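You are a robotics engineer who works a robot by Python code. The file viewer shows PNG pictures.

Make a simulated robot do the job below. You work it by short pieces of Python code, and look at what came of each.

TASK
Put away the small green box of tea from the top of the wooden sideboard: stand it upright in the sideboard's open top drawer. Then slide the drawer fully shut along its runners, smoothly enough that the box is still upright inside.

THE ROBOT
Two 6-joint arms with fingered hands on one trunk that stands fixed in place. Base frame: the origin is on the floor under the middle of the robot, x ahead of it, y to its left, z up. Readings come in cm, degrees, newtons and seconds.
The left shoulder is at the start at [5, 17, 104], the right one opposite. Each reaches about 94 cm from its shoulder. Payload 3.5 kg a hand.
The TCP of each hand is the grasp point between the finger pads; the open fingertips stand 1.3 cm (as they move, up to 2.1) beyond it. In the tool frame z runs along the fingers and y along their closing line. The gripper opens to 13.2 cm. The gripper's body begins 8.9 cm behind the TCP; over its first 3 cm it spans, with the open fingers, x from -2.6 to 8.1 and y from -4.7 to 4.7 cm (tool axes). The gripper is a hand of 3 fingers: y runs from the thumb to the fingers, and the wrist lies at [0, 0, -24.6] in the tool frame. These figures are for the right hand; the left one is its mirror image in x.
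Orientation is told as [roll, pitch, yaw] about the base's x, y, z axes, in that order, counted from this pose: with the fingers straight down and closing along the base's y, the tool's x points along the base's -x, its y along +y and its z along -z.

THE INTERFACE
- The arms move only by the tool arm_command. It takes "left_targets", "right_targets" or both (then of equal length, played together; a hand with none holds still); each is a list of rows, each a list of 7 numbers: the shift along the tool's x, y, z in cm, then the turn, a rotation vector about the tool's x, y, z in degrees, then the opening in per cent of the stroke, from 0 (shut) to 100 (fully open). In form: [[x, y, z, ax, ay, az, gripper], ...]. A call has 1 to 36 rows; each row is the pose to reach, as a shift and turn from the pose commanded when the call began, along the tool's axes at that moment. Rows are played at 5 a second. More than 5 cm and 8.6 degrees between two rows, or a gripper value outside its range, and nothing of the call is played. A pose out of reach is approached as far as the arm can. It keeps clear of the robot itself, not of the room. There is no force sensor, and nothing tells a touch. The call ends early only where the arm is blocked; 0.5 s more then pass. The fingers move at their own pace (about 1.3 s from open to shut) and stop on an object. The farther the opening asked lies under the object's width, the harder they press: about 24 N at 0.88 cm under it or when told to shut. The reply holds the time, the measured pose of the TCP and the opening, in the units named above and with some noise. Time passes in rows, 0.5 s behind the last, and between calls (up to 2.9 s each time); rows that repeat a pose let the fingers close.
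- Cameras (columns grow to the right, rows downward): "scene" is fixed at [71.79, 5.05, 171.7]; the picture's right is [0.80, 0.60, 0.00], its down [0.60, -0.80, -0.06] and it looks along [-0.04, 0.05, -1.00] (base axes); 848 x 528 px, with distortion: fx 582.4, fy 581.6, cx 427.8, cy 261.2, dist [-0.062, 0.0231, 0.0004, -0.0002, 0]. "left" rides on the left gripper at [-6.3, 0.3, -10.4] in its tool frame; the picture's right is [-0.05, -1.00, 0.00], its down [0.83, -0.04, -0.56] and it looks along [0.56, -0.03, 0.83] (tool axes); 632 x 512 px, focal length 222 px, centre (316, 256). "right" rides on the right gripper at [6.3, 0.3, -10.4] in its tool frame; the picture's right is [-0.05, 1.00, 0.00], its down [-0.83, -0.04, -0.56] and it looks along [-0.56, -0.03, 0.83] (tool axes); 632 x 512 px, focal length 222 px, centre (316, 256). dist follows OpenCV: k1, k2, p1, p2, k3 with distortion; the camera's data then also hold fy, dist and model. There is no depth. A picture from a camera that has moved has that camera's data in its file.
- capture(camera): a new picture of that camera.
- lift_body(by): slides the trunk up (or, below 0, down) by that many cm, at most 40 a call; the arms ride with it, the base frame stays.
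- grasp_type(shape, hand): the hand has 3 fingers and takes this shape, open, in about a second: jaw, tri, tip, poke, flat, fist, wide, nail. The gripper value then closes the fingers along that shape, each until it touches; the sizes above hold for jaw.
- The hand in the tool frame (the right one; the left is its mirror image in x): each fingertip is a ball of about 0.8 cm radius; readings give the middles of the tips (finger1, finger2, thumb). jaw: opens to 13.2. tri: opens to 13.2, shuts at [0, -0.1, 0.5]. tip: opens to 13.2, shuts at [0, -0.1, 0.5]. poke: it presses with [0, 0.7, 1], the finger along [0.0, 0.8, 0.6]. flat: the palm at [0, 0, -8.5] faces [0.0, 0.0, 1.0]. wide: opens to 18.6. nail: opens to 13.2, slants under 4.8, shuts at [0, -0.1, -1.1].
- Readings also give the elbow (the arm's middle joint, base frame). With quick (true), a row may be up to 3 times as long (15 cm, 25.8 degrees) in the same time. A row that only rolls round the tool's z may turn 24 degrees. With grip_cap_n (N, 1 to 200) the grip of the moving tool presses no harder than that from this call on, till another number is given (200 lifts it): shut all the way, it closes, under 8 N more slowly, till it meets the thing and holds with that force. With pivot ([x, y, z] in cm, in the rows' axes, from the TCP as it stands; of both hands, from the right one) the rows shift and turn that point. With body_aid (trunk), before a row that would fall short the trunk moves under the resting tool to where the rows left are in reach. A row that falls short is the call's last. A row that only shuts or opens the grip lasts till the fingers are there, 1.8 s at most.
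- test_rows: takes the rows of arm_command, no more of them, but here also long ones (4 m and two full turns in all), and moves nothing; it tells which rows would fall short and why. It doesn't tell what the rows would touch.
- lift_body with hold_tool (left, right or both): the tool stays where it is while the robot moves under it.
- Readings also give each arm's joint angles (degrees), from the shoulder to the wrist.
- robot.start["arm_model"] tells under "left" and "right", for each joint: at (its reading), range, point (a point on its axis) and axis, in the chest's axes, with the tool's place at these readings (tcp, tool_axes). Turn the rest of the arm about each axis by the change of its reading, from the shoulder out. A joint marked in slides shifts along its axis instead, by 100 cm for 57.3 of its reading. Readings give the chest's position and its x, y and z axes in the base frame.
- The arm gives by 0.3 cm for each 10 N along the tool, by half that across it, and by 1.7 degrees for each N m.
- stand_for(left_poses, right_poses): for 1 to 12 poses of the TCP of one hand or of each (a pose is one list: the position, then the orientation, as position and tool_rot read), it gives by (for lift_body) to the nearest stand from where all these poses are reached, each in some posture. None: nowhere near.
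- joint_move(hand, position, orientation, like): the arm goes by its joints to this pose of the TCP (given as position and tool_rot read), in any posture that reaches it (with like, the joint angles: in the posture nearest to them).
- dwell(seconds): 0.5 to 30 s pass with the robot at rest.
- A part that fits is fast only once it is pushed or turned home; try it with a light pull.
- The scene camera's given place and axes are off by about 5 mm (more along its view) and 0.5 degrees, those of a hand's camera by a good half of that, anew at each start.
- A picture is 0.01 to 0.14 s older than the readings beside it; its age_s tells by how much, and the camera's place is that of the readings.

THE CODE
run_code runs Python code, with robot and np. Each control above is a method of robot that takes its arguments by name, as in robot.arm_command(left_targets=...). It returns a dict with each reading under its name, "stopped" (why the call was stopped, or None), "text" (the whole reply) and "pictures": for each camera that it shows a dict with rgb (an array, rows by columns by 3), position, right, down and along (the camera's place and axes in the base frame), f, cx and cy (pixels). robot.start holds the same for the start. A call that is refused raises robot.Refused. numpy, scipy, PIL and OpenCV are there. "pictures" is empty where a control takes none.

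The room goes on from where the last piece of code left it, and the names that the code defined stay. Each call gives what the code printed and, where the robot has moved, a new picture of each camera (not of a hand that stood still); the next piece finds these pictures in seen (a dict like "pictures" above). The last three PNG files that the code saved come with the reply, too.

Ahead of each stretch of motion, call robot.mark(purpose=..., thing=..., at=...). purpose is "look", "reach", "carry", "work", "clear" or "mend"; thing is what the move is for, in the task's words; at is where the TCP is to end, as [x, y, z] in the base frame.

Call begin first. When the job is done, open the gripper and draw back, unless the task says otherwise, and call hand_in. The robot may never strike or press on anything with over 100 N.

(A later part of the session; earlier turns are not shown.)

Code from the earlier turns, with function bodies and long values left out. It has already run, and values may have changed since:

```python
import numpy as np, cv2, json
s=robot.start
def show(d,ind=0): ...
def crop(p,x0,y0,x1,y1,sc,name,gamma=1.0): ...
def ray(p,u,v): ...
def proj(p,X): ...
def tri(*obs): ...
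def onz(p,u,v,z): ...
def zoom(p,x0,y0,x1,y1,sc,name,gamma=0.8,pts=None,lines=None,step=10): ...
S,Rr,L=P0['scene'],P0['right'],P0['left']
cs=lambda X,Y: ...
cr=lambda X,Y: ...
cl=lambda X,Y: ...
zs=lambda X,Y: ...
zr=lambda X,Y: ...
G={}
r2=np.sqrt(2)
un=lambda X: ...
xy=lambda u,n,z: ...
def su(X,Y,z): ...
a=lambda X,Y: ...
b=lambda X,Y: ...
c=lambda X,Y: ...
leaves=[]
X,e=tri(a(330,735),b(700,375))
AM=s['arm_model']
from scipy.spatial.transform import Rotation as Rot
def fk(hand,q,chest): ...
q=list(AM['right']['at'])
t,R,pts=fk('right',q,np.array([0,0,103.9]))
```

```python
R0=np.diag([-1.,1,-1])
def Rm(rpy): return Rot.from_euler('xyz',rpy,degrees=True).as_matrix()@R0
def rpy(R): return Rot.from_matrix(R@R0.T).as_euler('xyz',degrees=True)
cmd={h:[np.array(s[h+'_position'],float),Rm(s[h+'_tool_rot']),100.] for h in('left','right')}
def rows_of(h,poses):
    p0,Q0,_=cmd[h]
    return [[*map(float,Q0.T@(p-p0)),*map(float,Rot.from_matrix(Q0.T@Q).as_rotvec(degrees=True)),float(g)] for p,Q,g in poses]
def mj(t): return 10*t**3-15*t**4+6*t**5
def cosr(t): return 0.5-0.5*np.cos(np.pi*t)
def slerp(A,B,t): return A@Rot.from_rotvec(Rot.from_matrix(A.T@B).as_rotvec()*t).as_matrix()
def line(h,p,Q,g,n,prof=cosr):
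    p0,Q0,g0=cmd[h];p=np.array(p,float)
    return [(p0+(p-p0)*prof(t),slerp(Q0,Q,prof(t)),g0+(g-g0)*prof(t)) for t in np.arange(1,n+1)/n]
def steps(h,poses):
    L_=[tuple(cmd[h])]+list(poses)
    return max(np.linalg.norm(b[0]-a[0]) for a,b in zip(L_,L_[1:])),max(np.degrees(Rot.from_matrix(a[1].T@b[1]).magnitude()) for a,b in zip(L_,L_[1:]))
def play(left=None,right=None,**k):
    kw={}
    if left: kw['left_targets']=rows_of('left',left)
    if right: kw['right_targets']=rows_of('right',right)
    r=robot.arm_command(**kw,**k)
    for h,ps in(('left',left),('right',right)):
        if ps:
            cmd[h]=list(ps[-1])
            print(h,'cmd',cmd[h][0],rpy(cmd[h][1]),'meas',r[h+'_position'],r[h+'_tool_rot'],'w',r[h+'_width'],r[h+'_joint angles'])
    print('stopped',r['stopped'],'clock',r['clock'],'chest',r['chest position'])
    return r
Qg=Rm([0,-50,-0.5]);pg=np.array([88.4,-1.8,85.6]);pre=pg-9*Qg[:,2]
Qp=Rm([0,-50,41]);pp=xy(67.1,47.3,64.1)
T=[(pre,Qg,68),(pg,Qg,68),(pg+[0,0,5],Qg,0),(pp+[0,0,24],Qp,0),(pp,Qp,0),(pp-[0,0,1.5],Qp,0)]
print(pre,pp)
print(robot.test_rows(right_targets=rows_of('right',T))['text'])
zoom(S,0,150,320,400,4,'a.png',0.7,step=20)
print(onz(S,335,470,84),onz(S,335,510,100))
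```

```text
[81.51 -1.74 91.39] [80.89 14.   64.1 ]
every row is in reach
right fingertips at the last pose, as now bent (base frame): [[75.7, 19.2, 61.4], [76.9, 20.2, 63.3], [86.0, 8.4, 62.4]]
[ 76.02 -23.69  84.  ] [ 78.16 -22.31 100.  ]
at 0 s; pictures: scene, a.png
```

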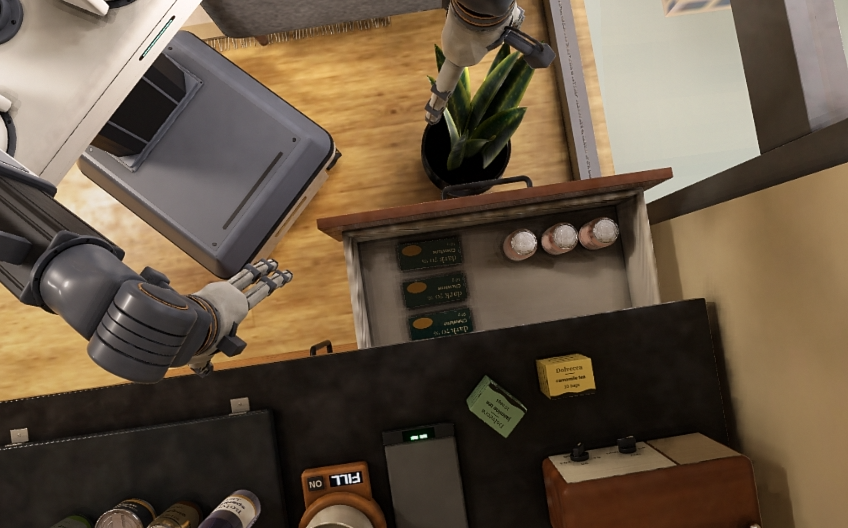

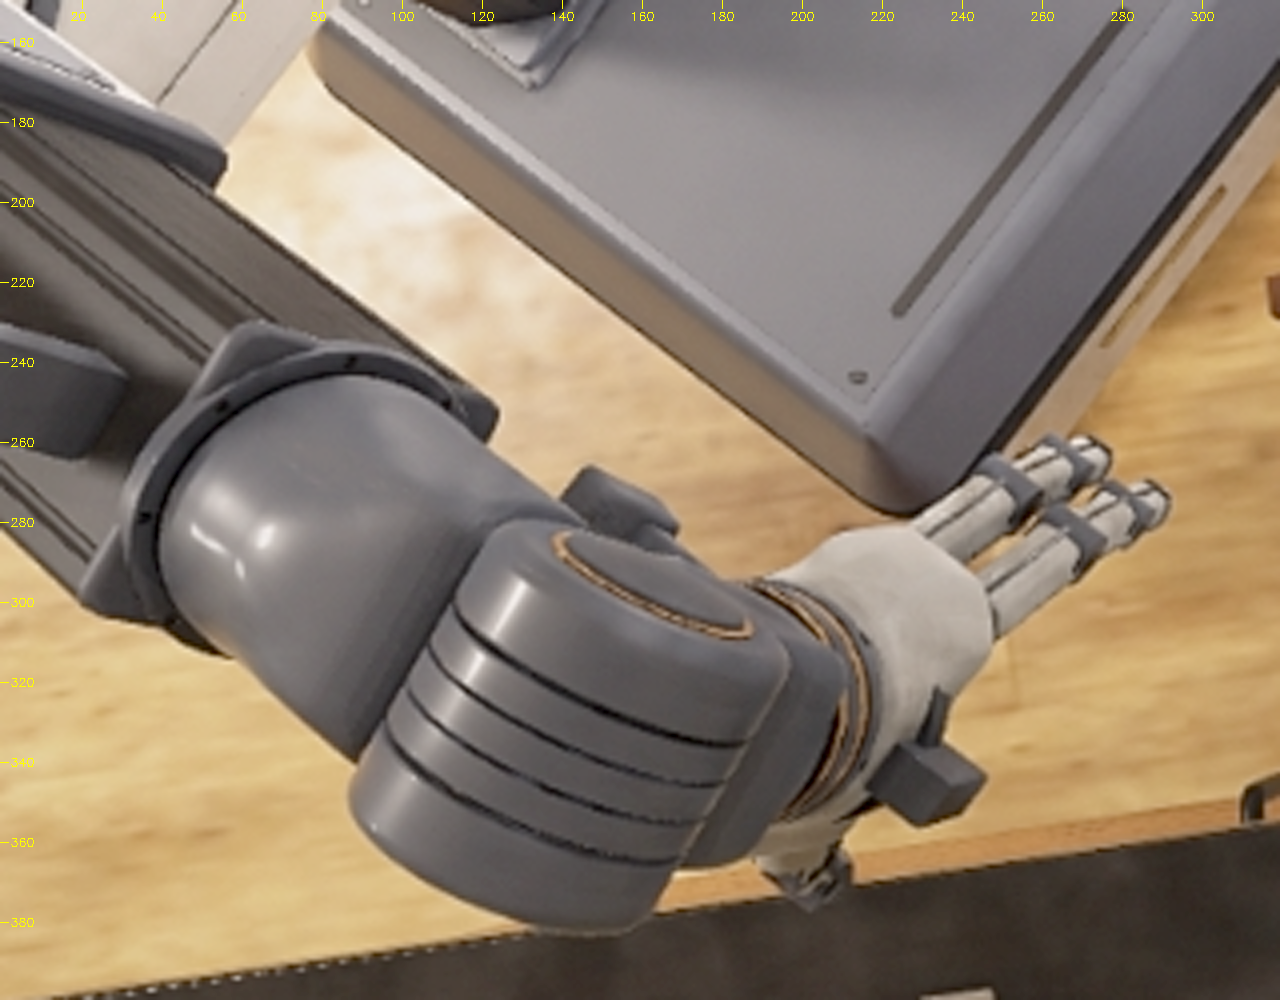

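```python
robot.mark(purpose='reach',thing='small green box of tea',at=[float(v) for v in pg])
ps=line('right',pre,Qg,68,12)
print(steps('right',ps))
r=play(right=ps)
print(r['right_fingertips'])
```

```text
(np.float64(3.7588747941942513), np.float64(6.470912039621989))
right cmd [81.51 -1.74 91.39] [ -0.  -50.   -0.5] meas [81.39, -1.87, 91.46] [0.0, -50.1, -0.6] w 8.94 [-14.9, 93.2, 0.0, 10.0, -16.8, -45.3, -68.0]
stopped None clock 3.5 chest [0.09, 0.03, 103.91]
[[1.21, 5.19, 0.52], [-1.16, 5.22, 0.52], [-0.03, -5.43, 0.43]]
at 4 s; pictures: scene, right
```

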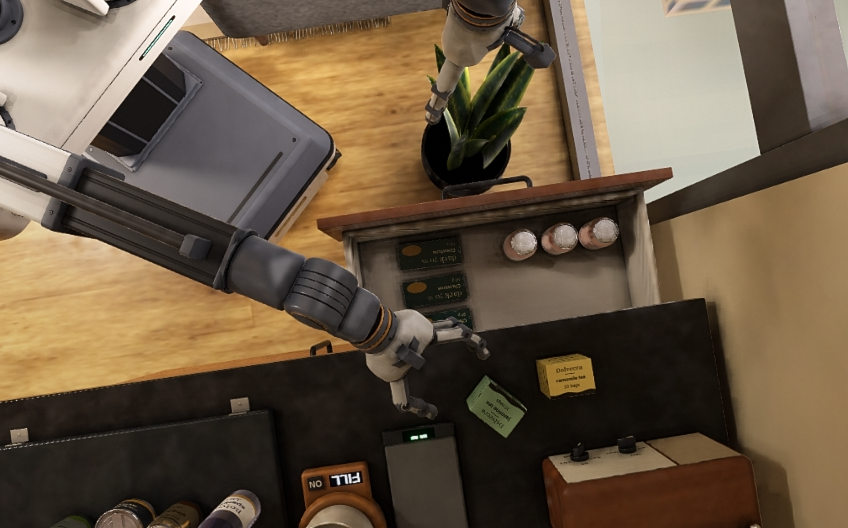

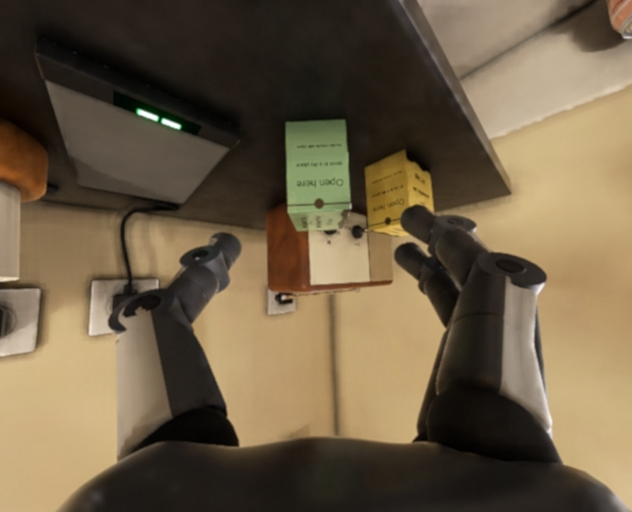

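```python
R1=seen['right'];S1=seen['scene']
def boxlines(c,yaw,sx=6.5,sy=5.0,z0=80.05,h=7.6):
    Rz=Rot.from_euler('z',yaw,degrees=True).as_matrix()
    C=[np.array([c[0],c[1],z0])+Rz@np.array([a*sx/2,b*sy/2,k*h]) for k in(0,1) for a,b in((-1,-1),(-1,1),(1,1),(1,-1))]
    return [(C[i],C[(i+1)%4]) for i in range(4)]+[(C[4+i],C[4+(i+1)%4]) for i in range(4)]+[(C[i],C[i+4]) for i in range(4)]
zoom(R1,265,105,385,245,7,'a.png',0.8)
zoom(R1,265,105,385,245,7,'b.png',0.8,lines=boxlines((89.3,-1.8),-0.5))
tips=[np.array(r['right_position'])+Rm(r['right_tool_rot'])@np.array(t) for t in r['right_fingertips']]
zoom(S1,350,290,550,450,6,'c.png',0.7,pts=tips,lines=boxlines((89.3,-1.8),-0.5))
```

```text
at 4 s; pictures: a.png, b.png, c.png
```

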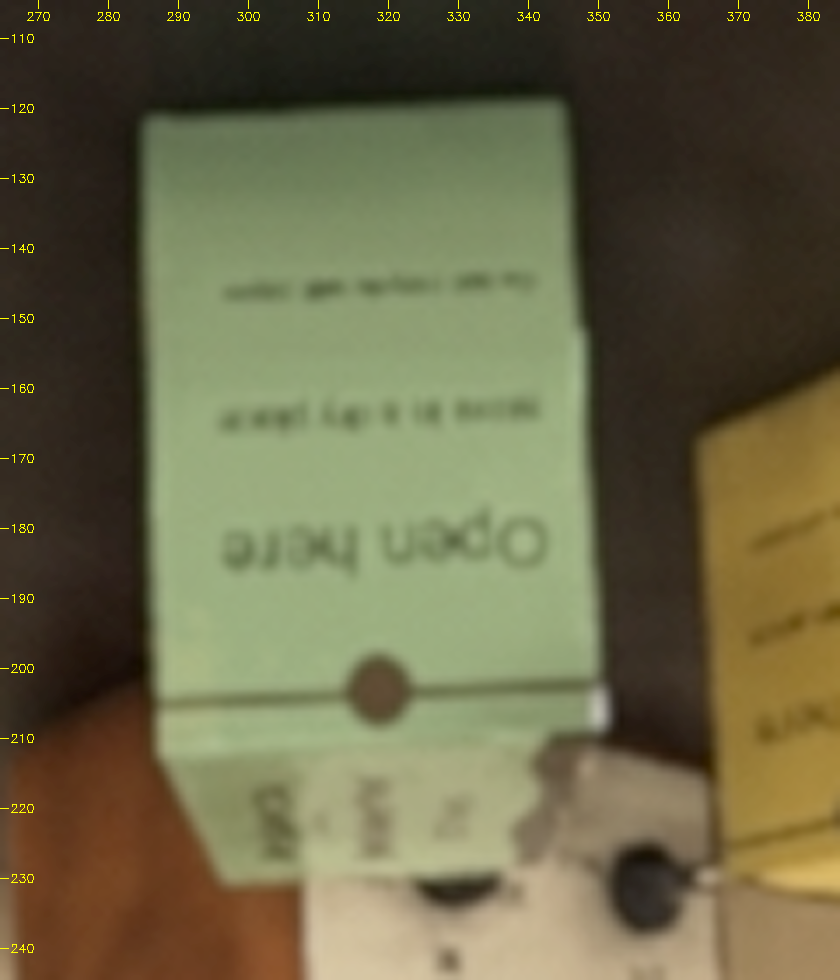

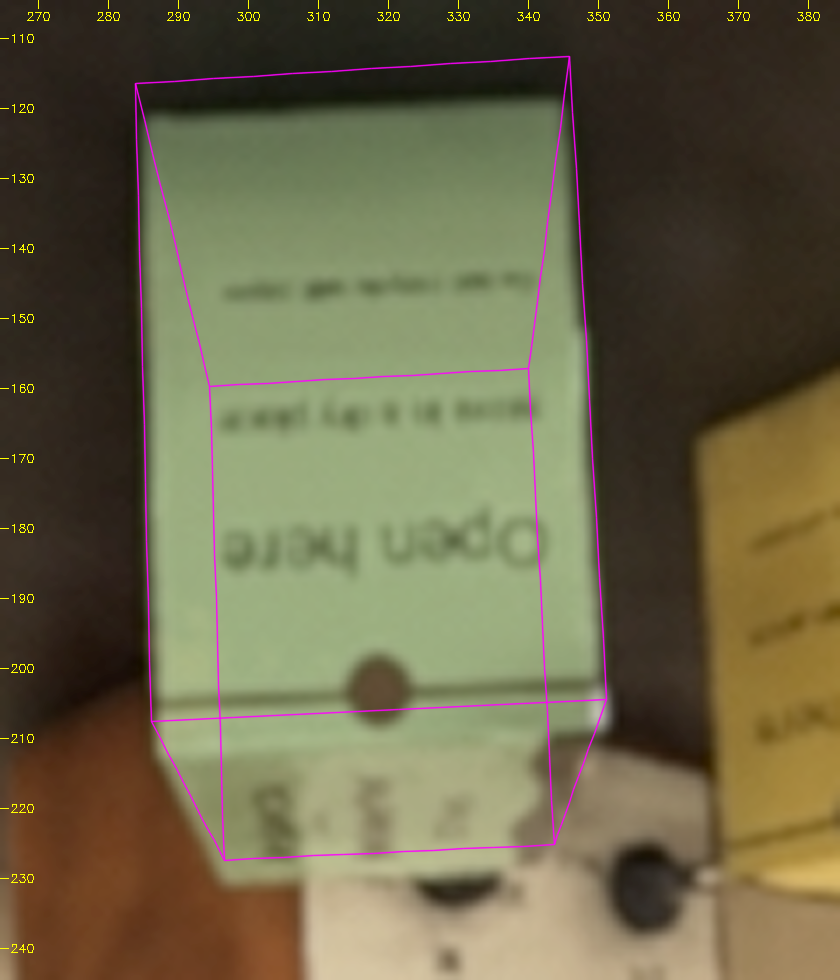

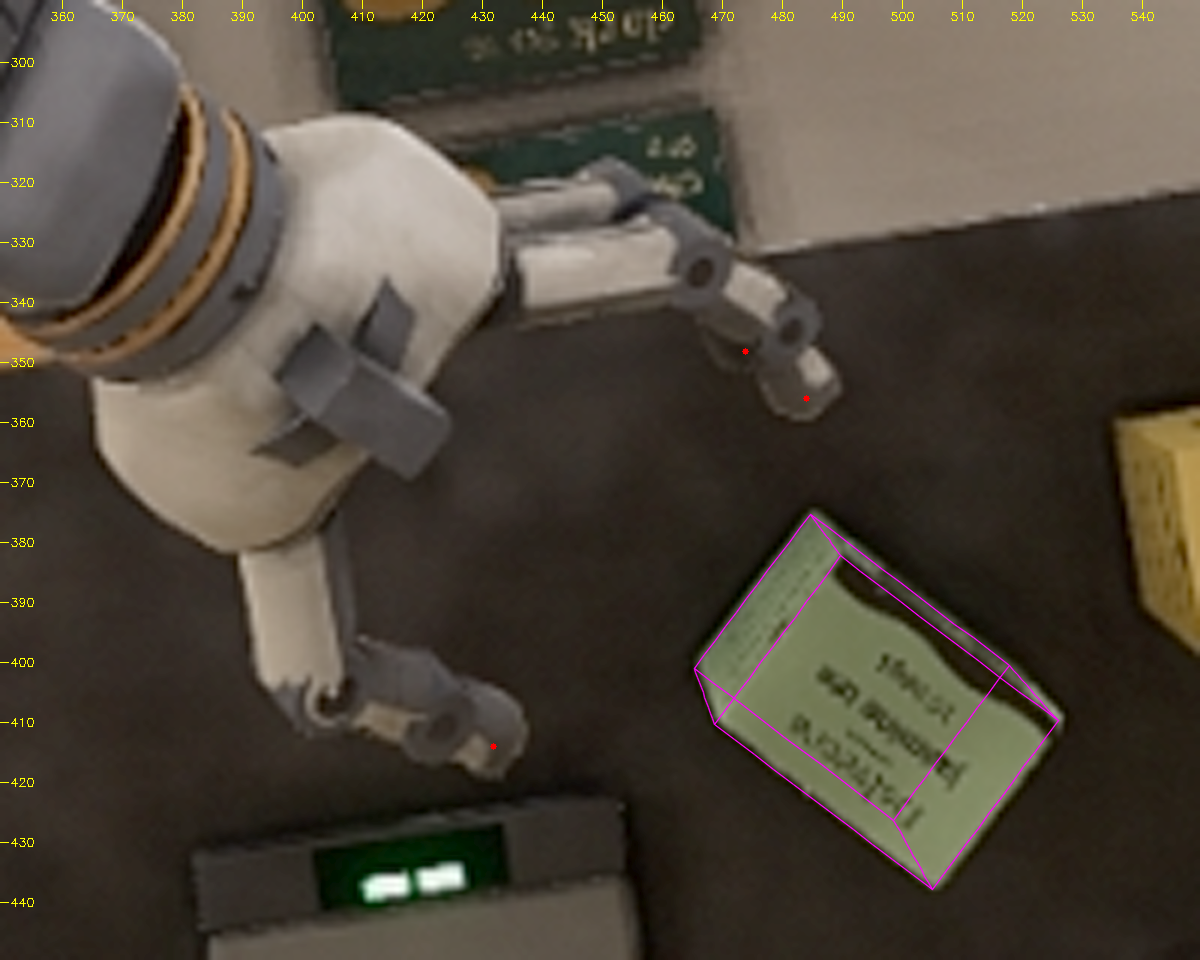

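```python
Qg=Rm([0,-50,-1.0]);pg=np.array([89.1,-1.65,85.5])
robot.mark(purpose='reach',thing='small green box of tea',at=[float(v) for v in pg])
ps=line('right',pg,Qg,56,6)+[(pg,Qg,0)]
print(steps('right',ps))
r=play(right=ps,grip_cap_n=10)
print(r['right_fingertips'])
```

```text
(np.float64(2.4019947555129537), np.float64(0.12499999999999993))
right cmd [89.1  -1.65 85.5 ] [  0. -50.  -1.] meas [89.01, -1.74, 85.56] [0.0, -50.1, -1.0] w 4.53 [-13.4, 87.9, 0.0, 14.3, -17.4, -40.1, -67.1]
stopped None clock 6.8 chest [0.11, 0.03, 103.9]
[[1.22, 2.95, 0.48], [-1.22, 3.04, 0.57], [0.1, -3.17, 0.38]]
at 7 s; pictures: scene, right
```

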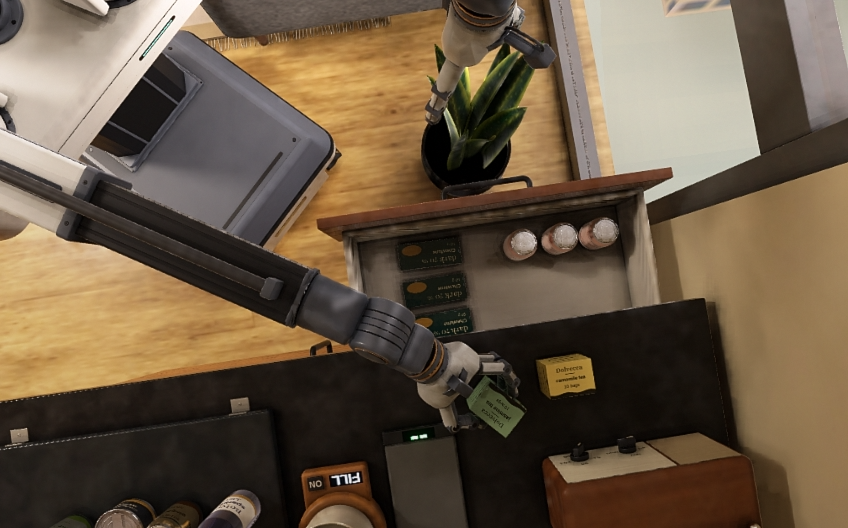

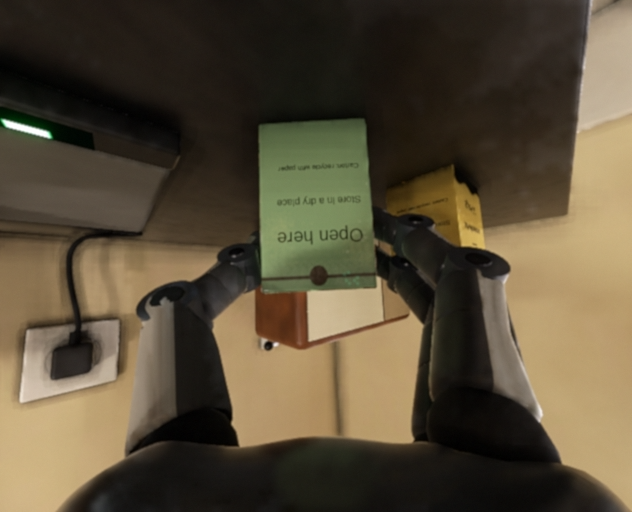

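```python
R2=seen['right'];S2=seen['scene'];r_grasp=r
zoom(S2,330,280,550,460,6,'a.png',0.7)
zoom(R2,230,100,430,320,5,'b.png',0.7)
z1=lambda X,Y:(R1,265+(X+.5)/7-.5,105+(Y+.5)/7-.5)
print(tri(zs(88,484),zr(146,173),z1(141,116)),tri(zs(245,277),zr(398,173),z1(566,98)))
print(tri(zs(88,484),z1(141,116)),tri(zs(245,277),z1(566,98)))
print(tri(zr(146,173),z1(141,116)),tri(zr(398,173),z1(566,98)))
zoom(R1,380,0,632,220,4,'c.png',0.7)
```

```text
(array([86.02, -4.27, 80.26]), [0.16, 0.22, 0.17]) (array([86.06,  0.75, 80.42]), [0.18, 0.13, 0.15])
(array([85.92, -4.14, 80.55]), [0.05, 0.05]) (array([86.01,  0.8 , 80.59]), [0.14, 0.14])
(array([86.64, -4.35, 79.8 ]), [0.15, 0.15]) (array([85.88,  0.62, 80.58]), [0.11, 0.11])
at 7 s; pictures: a.png, b.png, c.png
```

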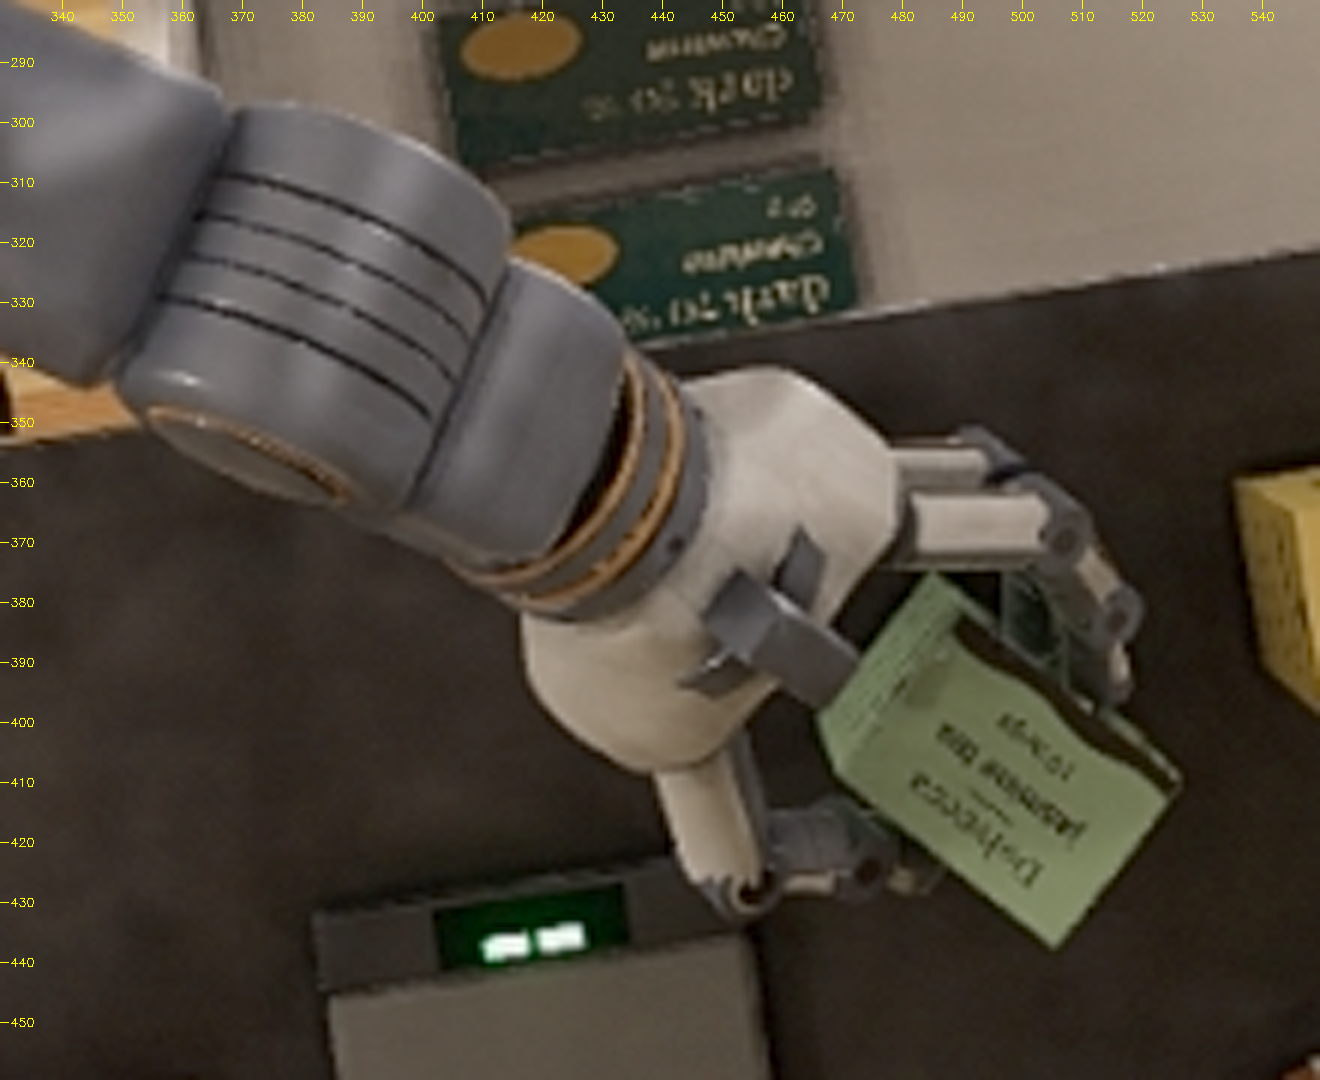

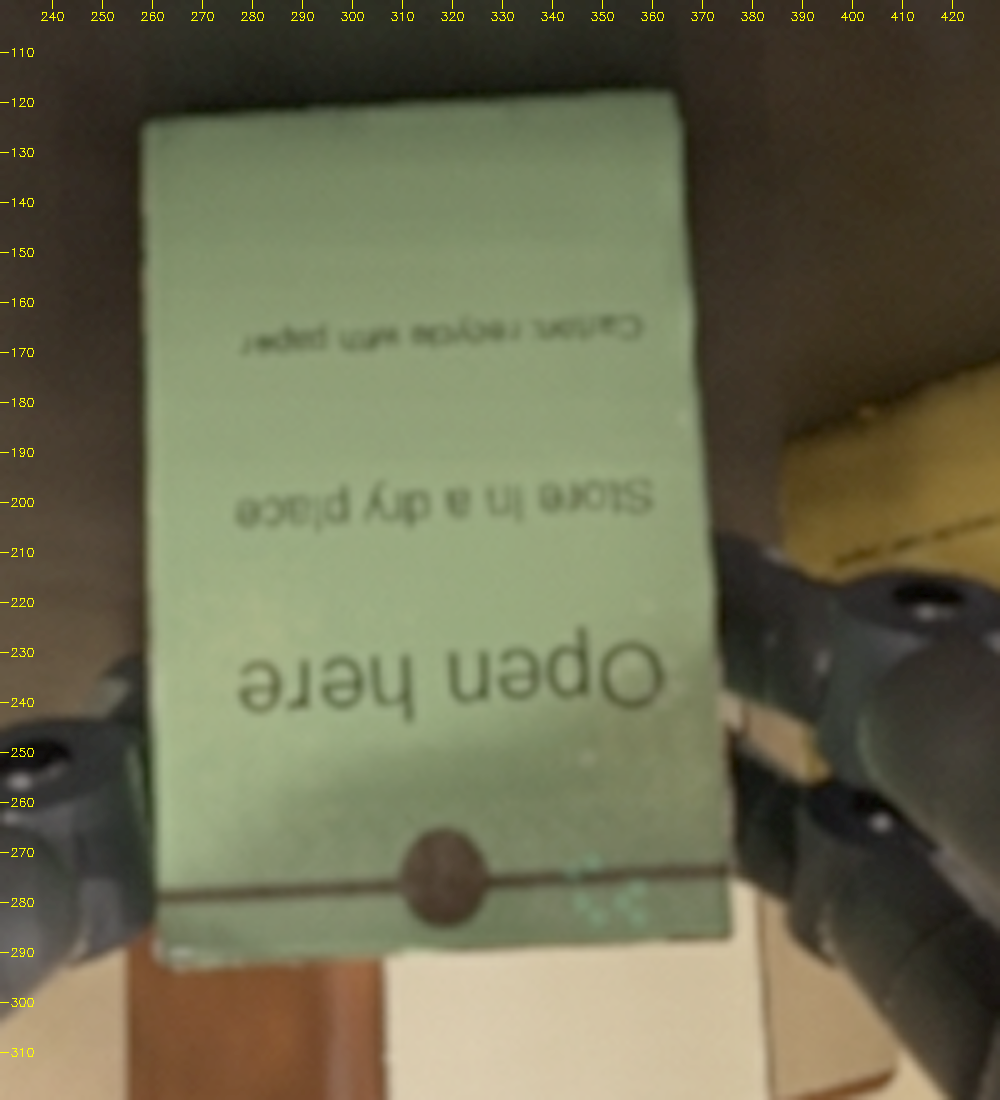

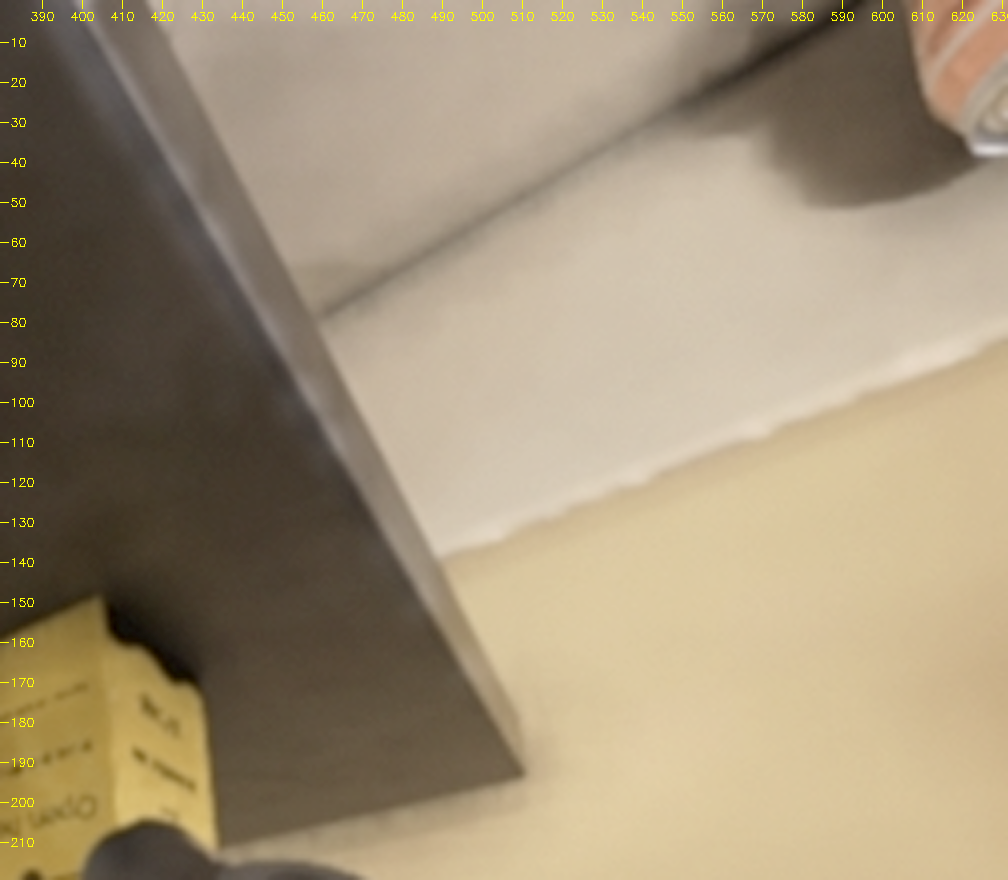

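```python
def onu(p,uu,vv,U):
    o,d=ray(p,uu,vv);o=un(o);d=un(d);return o+d*(U-o[0])/d[0]
def onn(p,uu,vv,N):
    o,d=ray(p,uu,vv);o=un(o);d=un(d);return o+d*(N-o[1])/d[1]
print('floor line',onu(R1,460,79,93.45),onu(R1,560,21,93.45),onu(Rr,422,310.5,93.45))
print('counter corner',un(tri((R1,510.5,193),cs(1216,476))[0]),un(tri((R2,568,214),cs(1216,476))[0]))
print('counter edge',un(onz(R1,403,0,80.3)),un(onz(R1,460,105,80.3)),onn(R1,417,0,53.3))
Tg=(np.array(r_grasp['right_position']),Rm(r_grasp['right_tool_rot']))
for nm,px,z in [('thumb knuckle',(452.5,431.5),88.4),('finger knuckle',(510,364),89.3)]:
    print(nm,Tg[1].T@(onz(S2,*px,z)-Tg[0]))
from scipy.interpolate import CubicSpline
def spline(P,n,prof=cosr):
    P=np.array(P,float);d=np.r_[0,np.cumsum(np.linalg.norm(np.diff(P,axis=0),axis=1)**0.5)]
    c=CubicSpline(d,P,bc_type='natural');tt=np.linspace(0,d[-1],600);X=c(tt)
    sl=np.r_[0,np.cumsum(np.linalg.norm(np.diff(X,axis=0),axis=1))]
    f=np.array([prof(t) for t in np.arange(1,n+1)/n])
    return [np.array([np.interp(k*sl[-1],sl,X[:,i]) for i in range(3)]) for k in f],f
def trap(a=0.25):
    def pr(t):
        v=1/(1-a)
        if t<a: return v*(t/2-a/(2*np.pi)*np.sin(np.pi*t/a))
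        if t>1-a: return 1-pr(1-t)
        return v*(t-a/2)
    return pr
sm=lambda x,a,b:cosr(np.clip((x-a)/(b-a),0,1))
Qp=Rm([0,-50,42]);hov=xy(67.6,46.6,67.0)
P=[pg,pg+[-0.9,0.2,3.5],[84,5.5,91.3],xy(66,46,87.5),xy(66.8,44.4,80),xy(67.3,44.9,73),hov]
X,f=spline(P,22,trap(0.25))
carry=[(x,slerp(Qg,Qp,sm(k,0.07,0.6)),0) for x,k in zip(X,f)]
print(steps('right',carry))
boxpts=[Tg[1].T@(l[0]-Tg[0]) for l in boxlines((89.3,-1.7),-1,z0=80.3)[:8]]
handpts=[np.array(v) for v in [(0,-6.5,-4.5),(1,-6.5,-4.5),(0,-4,0.5),(1.2,6.5,-4.5),(-1.2,6.5,-4.5),(1.2,4,.5),(-1.2,4,1),(8.1,0,-9),(8.1,0,-12),(2,-4.7,-10),(0,-4.7,-24.6),(4.5,0,-24.6)]]
def dcounter(X):
    u,n,z=un(X);return np.hypot(max(53.3-n,0),max(z-80.3,77.3-z,0))
def dyellow(X):
    u,n,z=un(X);return np.linalg.norm([max(69.5-u,u-76.2,0),max(59.2-n,n-64.3,0),max(z-88,0)])
def djar(X):
    u,n,z=un(X);return np.hypot(max(np.hypot(u-73.3,n-39.5)-2.9,0),max(z-68,0))
for p,Q,g in carry:
    B=[p+Q@b for b in boxpts];H=[p+Q@b for b in handpts]
    print(un(p),round(rpy(Q)[2]),'counter box/hand %.1f %.1f yellow %.1f jar %.1f'%(min(map(dcounter,B)),min(map(dcounter,H)),min(map(dyellow,B+H)),min(map(djar,B+H))))
print(robot.test_rows(right_targets=rows_of('right',carry+[(hov-[0,0,4.5],Qp,0)]))['text'])
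```

```text
floor line [93.45 58.63 57.79] [93.45 46.29 58.08] [93.45 60.7  57.25]
counter corner [98.15 53.98 79.68] [98.05 53.86 79.98]
counter edge [57.71 53.8  80.3 ] [67.36 53.97 80.3 ] [58.01 53.3  80.56]
thumb knuckle [-0.23 -6.27 -4.15]
finger knuckle [-1.24  6.26 -4.35]
(np.float64(2.693104293974799), np.float64(7.657760663505507))
[61.82 64.17 85.57] -1 counter box/hand 0.0 4.0 yellow 3.4 jar 24.3
[61.72 64.18 86.04] -1 counter box/hand 0.5 4.5 yellow 3.6 jar 24.6
[61.49 64.13 87.17] -1 counter box/hand 1.6 5.6 yellow 3.8 jar 25.2
[61.34 63.46 88.91] -1 counter box/hand 3.3 7.4 yellow 3.9 jar 25.9
[61.69 61.49 90.3 ] 1 counter box/hand 4.7 8.8 yellow 3.5 jar 25.4
[62.33 59.   91.04] 5 counter box/hand 5.5 9.5 yellow 2.8 jar 24.3
[63.03 56.42 91.3 ] 11 counter box/hand 5.7 9.8 yellow 3.6 jar 23.1
[63.75 53.83 91.18] 18 counter box/hand 5.6 10.2 yellow 4.0 jar 21.4
[64.47 51.28 90.67] 26 counter box/hand 5.1 10.1 yellow 5.1 jar 19.4
[65.15 48.85 89.75] 33 counter box/hand 4.4 9.1 yellow 7.3 jar 17.5
[65.78 46.7  88.27] 38 counter box/hand 4.6 8.1 yellow 9.3 jar 15.4
[66.27 45.2  86.11] 41 counter box/hand 5.5 6.8 yellow 10.5 jar 13.0
[66.56 44.54 83.52] 42 counter box/hand 6.1 5.6 yellow 10.7 jar 10.3
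[66.75 44.4  80.84] 42 counter box/hand 6.5 3.7 yellow 10.7 jar 7.6
[66.93 44.43 78.16] 42 counter box/hand 6.2 2.6 yellow 10.6 jar 5.0
[67.13 44.57 75.48] 42 counter box/hand 6.1 2.4 yellow 10.3 jar 2.4
[67.31 44.93 72.82] 42 counter box/hand 6.1 2.6 yellow 9.9 jar 1.0
[67.45 45.51 70.43] 42 counter box/hand 6.9 4.1 yellow 9.4 jar 1.4
[67.53 46.06 68.62] 42 counter box/hand 7.8 4.8 yellow 8.9 jar 1.8
[67.58 46.43 67.52] 42 counter box/hand 8.6 4.4 yellow 8.6 jar 2.1
[67.6  46.58 67.07] 42 counter box/hand 8.9 4.0 yellow 8.5 jar 2.2
[67.6 46.6 67. ] 42 counter box/hand 8.9 3.9 yellow 8.5 jar 2.2
every row is in reach
right fingertips at the last pose, as now bent (base frame): [[78.4, 16.7, 61.3], [79.6, 17.7, 63.2], [83.1, 12.5, 62.3]]
at 7 s; pictures: scene
```

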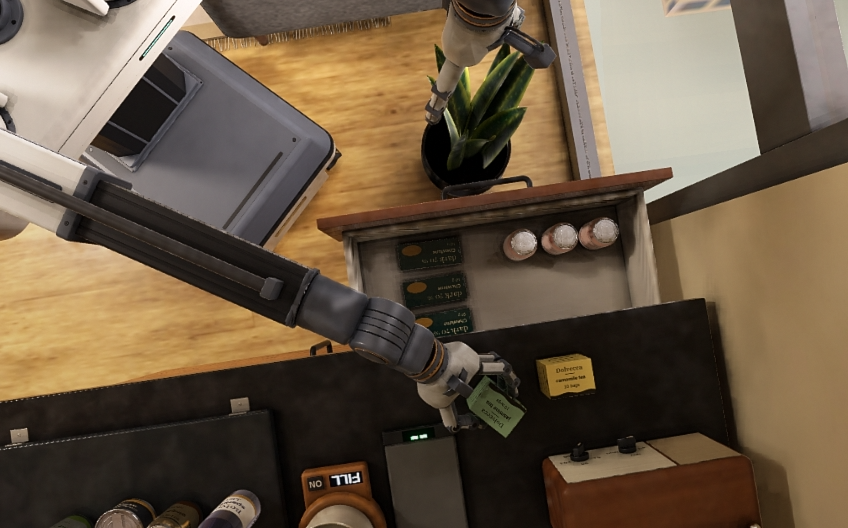

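```python
hov=xy(67.4,47.1,67.0)
P=[pg,pg+[-1.0,0.1,3.5],[83.3,4.8,91.3],xy(64.8,46.2,87.5),xy(65.3,44.7,80),xy(66.1,45.4,73),hov]
X,f=spline(P,20,trap(0.25))
carry=[(x,slerp(Qg,Qp,sm(k,0.05,0.64)),0) for x,k in zip(X,f)]
print(steps('right',carry))
cl_=np.array([[min(fn(p+Q@b) for b in pts) for fn,pts in((dcounter,boxpts),(dcounter,handpts),(dyellow,boxpts+handpts),(djar,boxpts+handpts))] for p,Q,g in carry])
print(cl_[3:].min(0))
assert cl_[3:].min()>1.7 and steps('right',carry)[1]<8.5
robot.mark(purpose='carry',thing='small green box of tea',at=[float(v) for v in xy(67.5,47.2,63.4)])
r=play(right=carry)
```

```text
(np.float64(2.9468903095659904), np.float64(7.577463512837663))
[3.96 1.82 3.68 2.19]
right cmd [80.96 14.35 67.  ] [  0. -50.  42.] meas [81.03, 14.17, 67.04] [-0.1, -49.8, 42.2] w 4.47 [-16.7, 72.1, 0.0, 14.9, 39.3, -31.2, -142.1]
stopped None clock 11.2 chest [0.1, 0.03, 103.9]
at 11 s; pictures: scene, right
```

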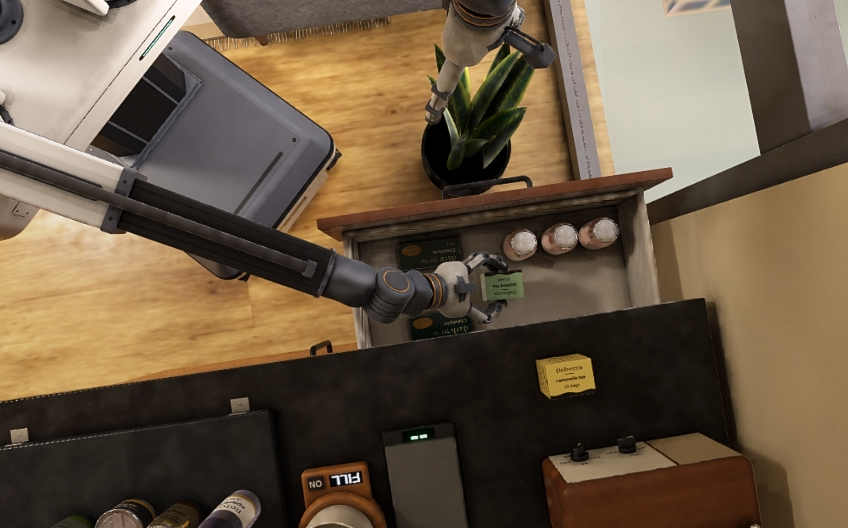

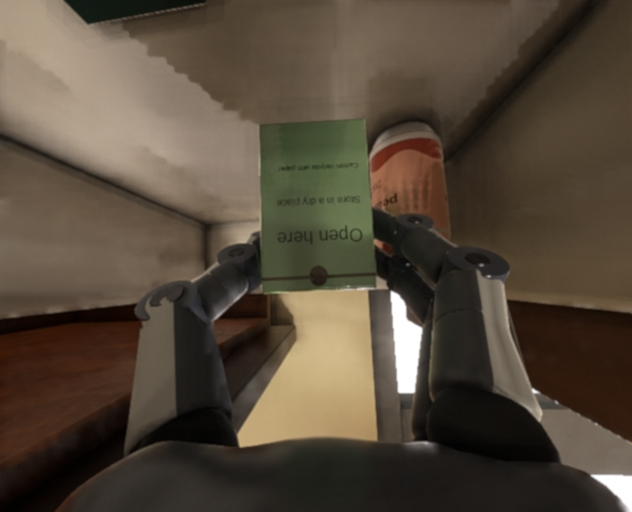

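```python
R3=seen['right'];S3=seen['scene'];r_hov=r
zoom(R3,340,0,632,200,4,'a.png',0.55,step=20)
zoom(R3,0,0,290,260,4,'b.png',0.55,step=20)
zoom(S3,385,215,565,350,7,'c.png',0.6,step=20)
```

```text
at 11 s; pictures: a.png, b.png, c.png
```

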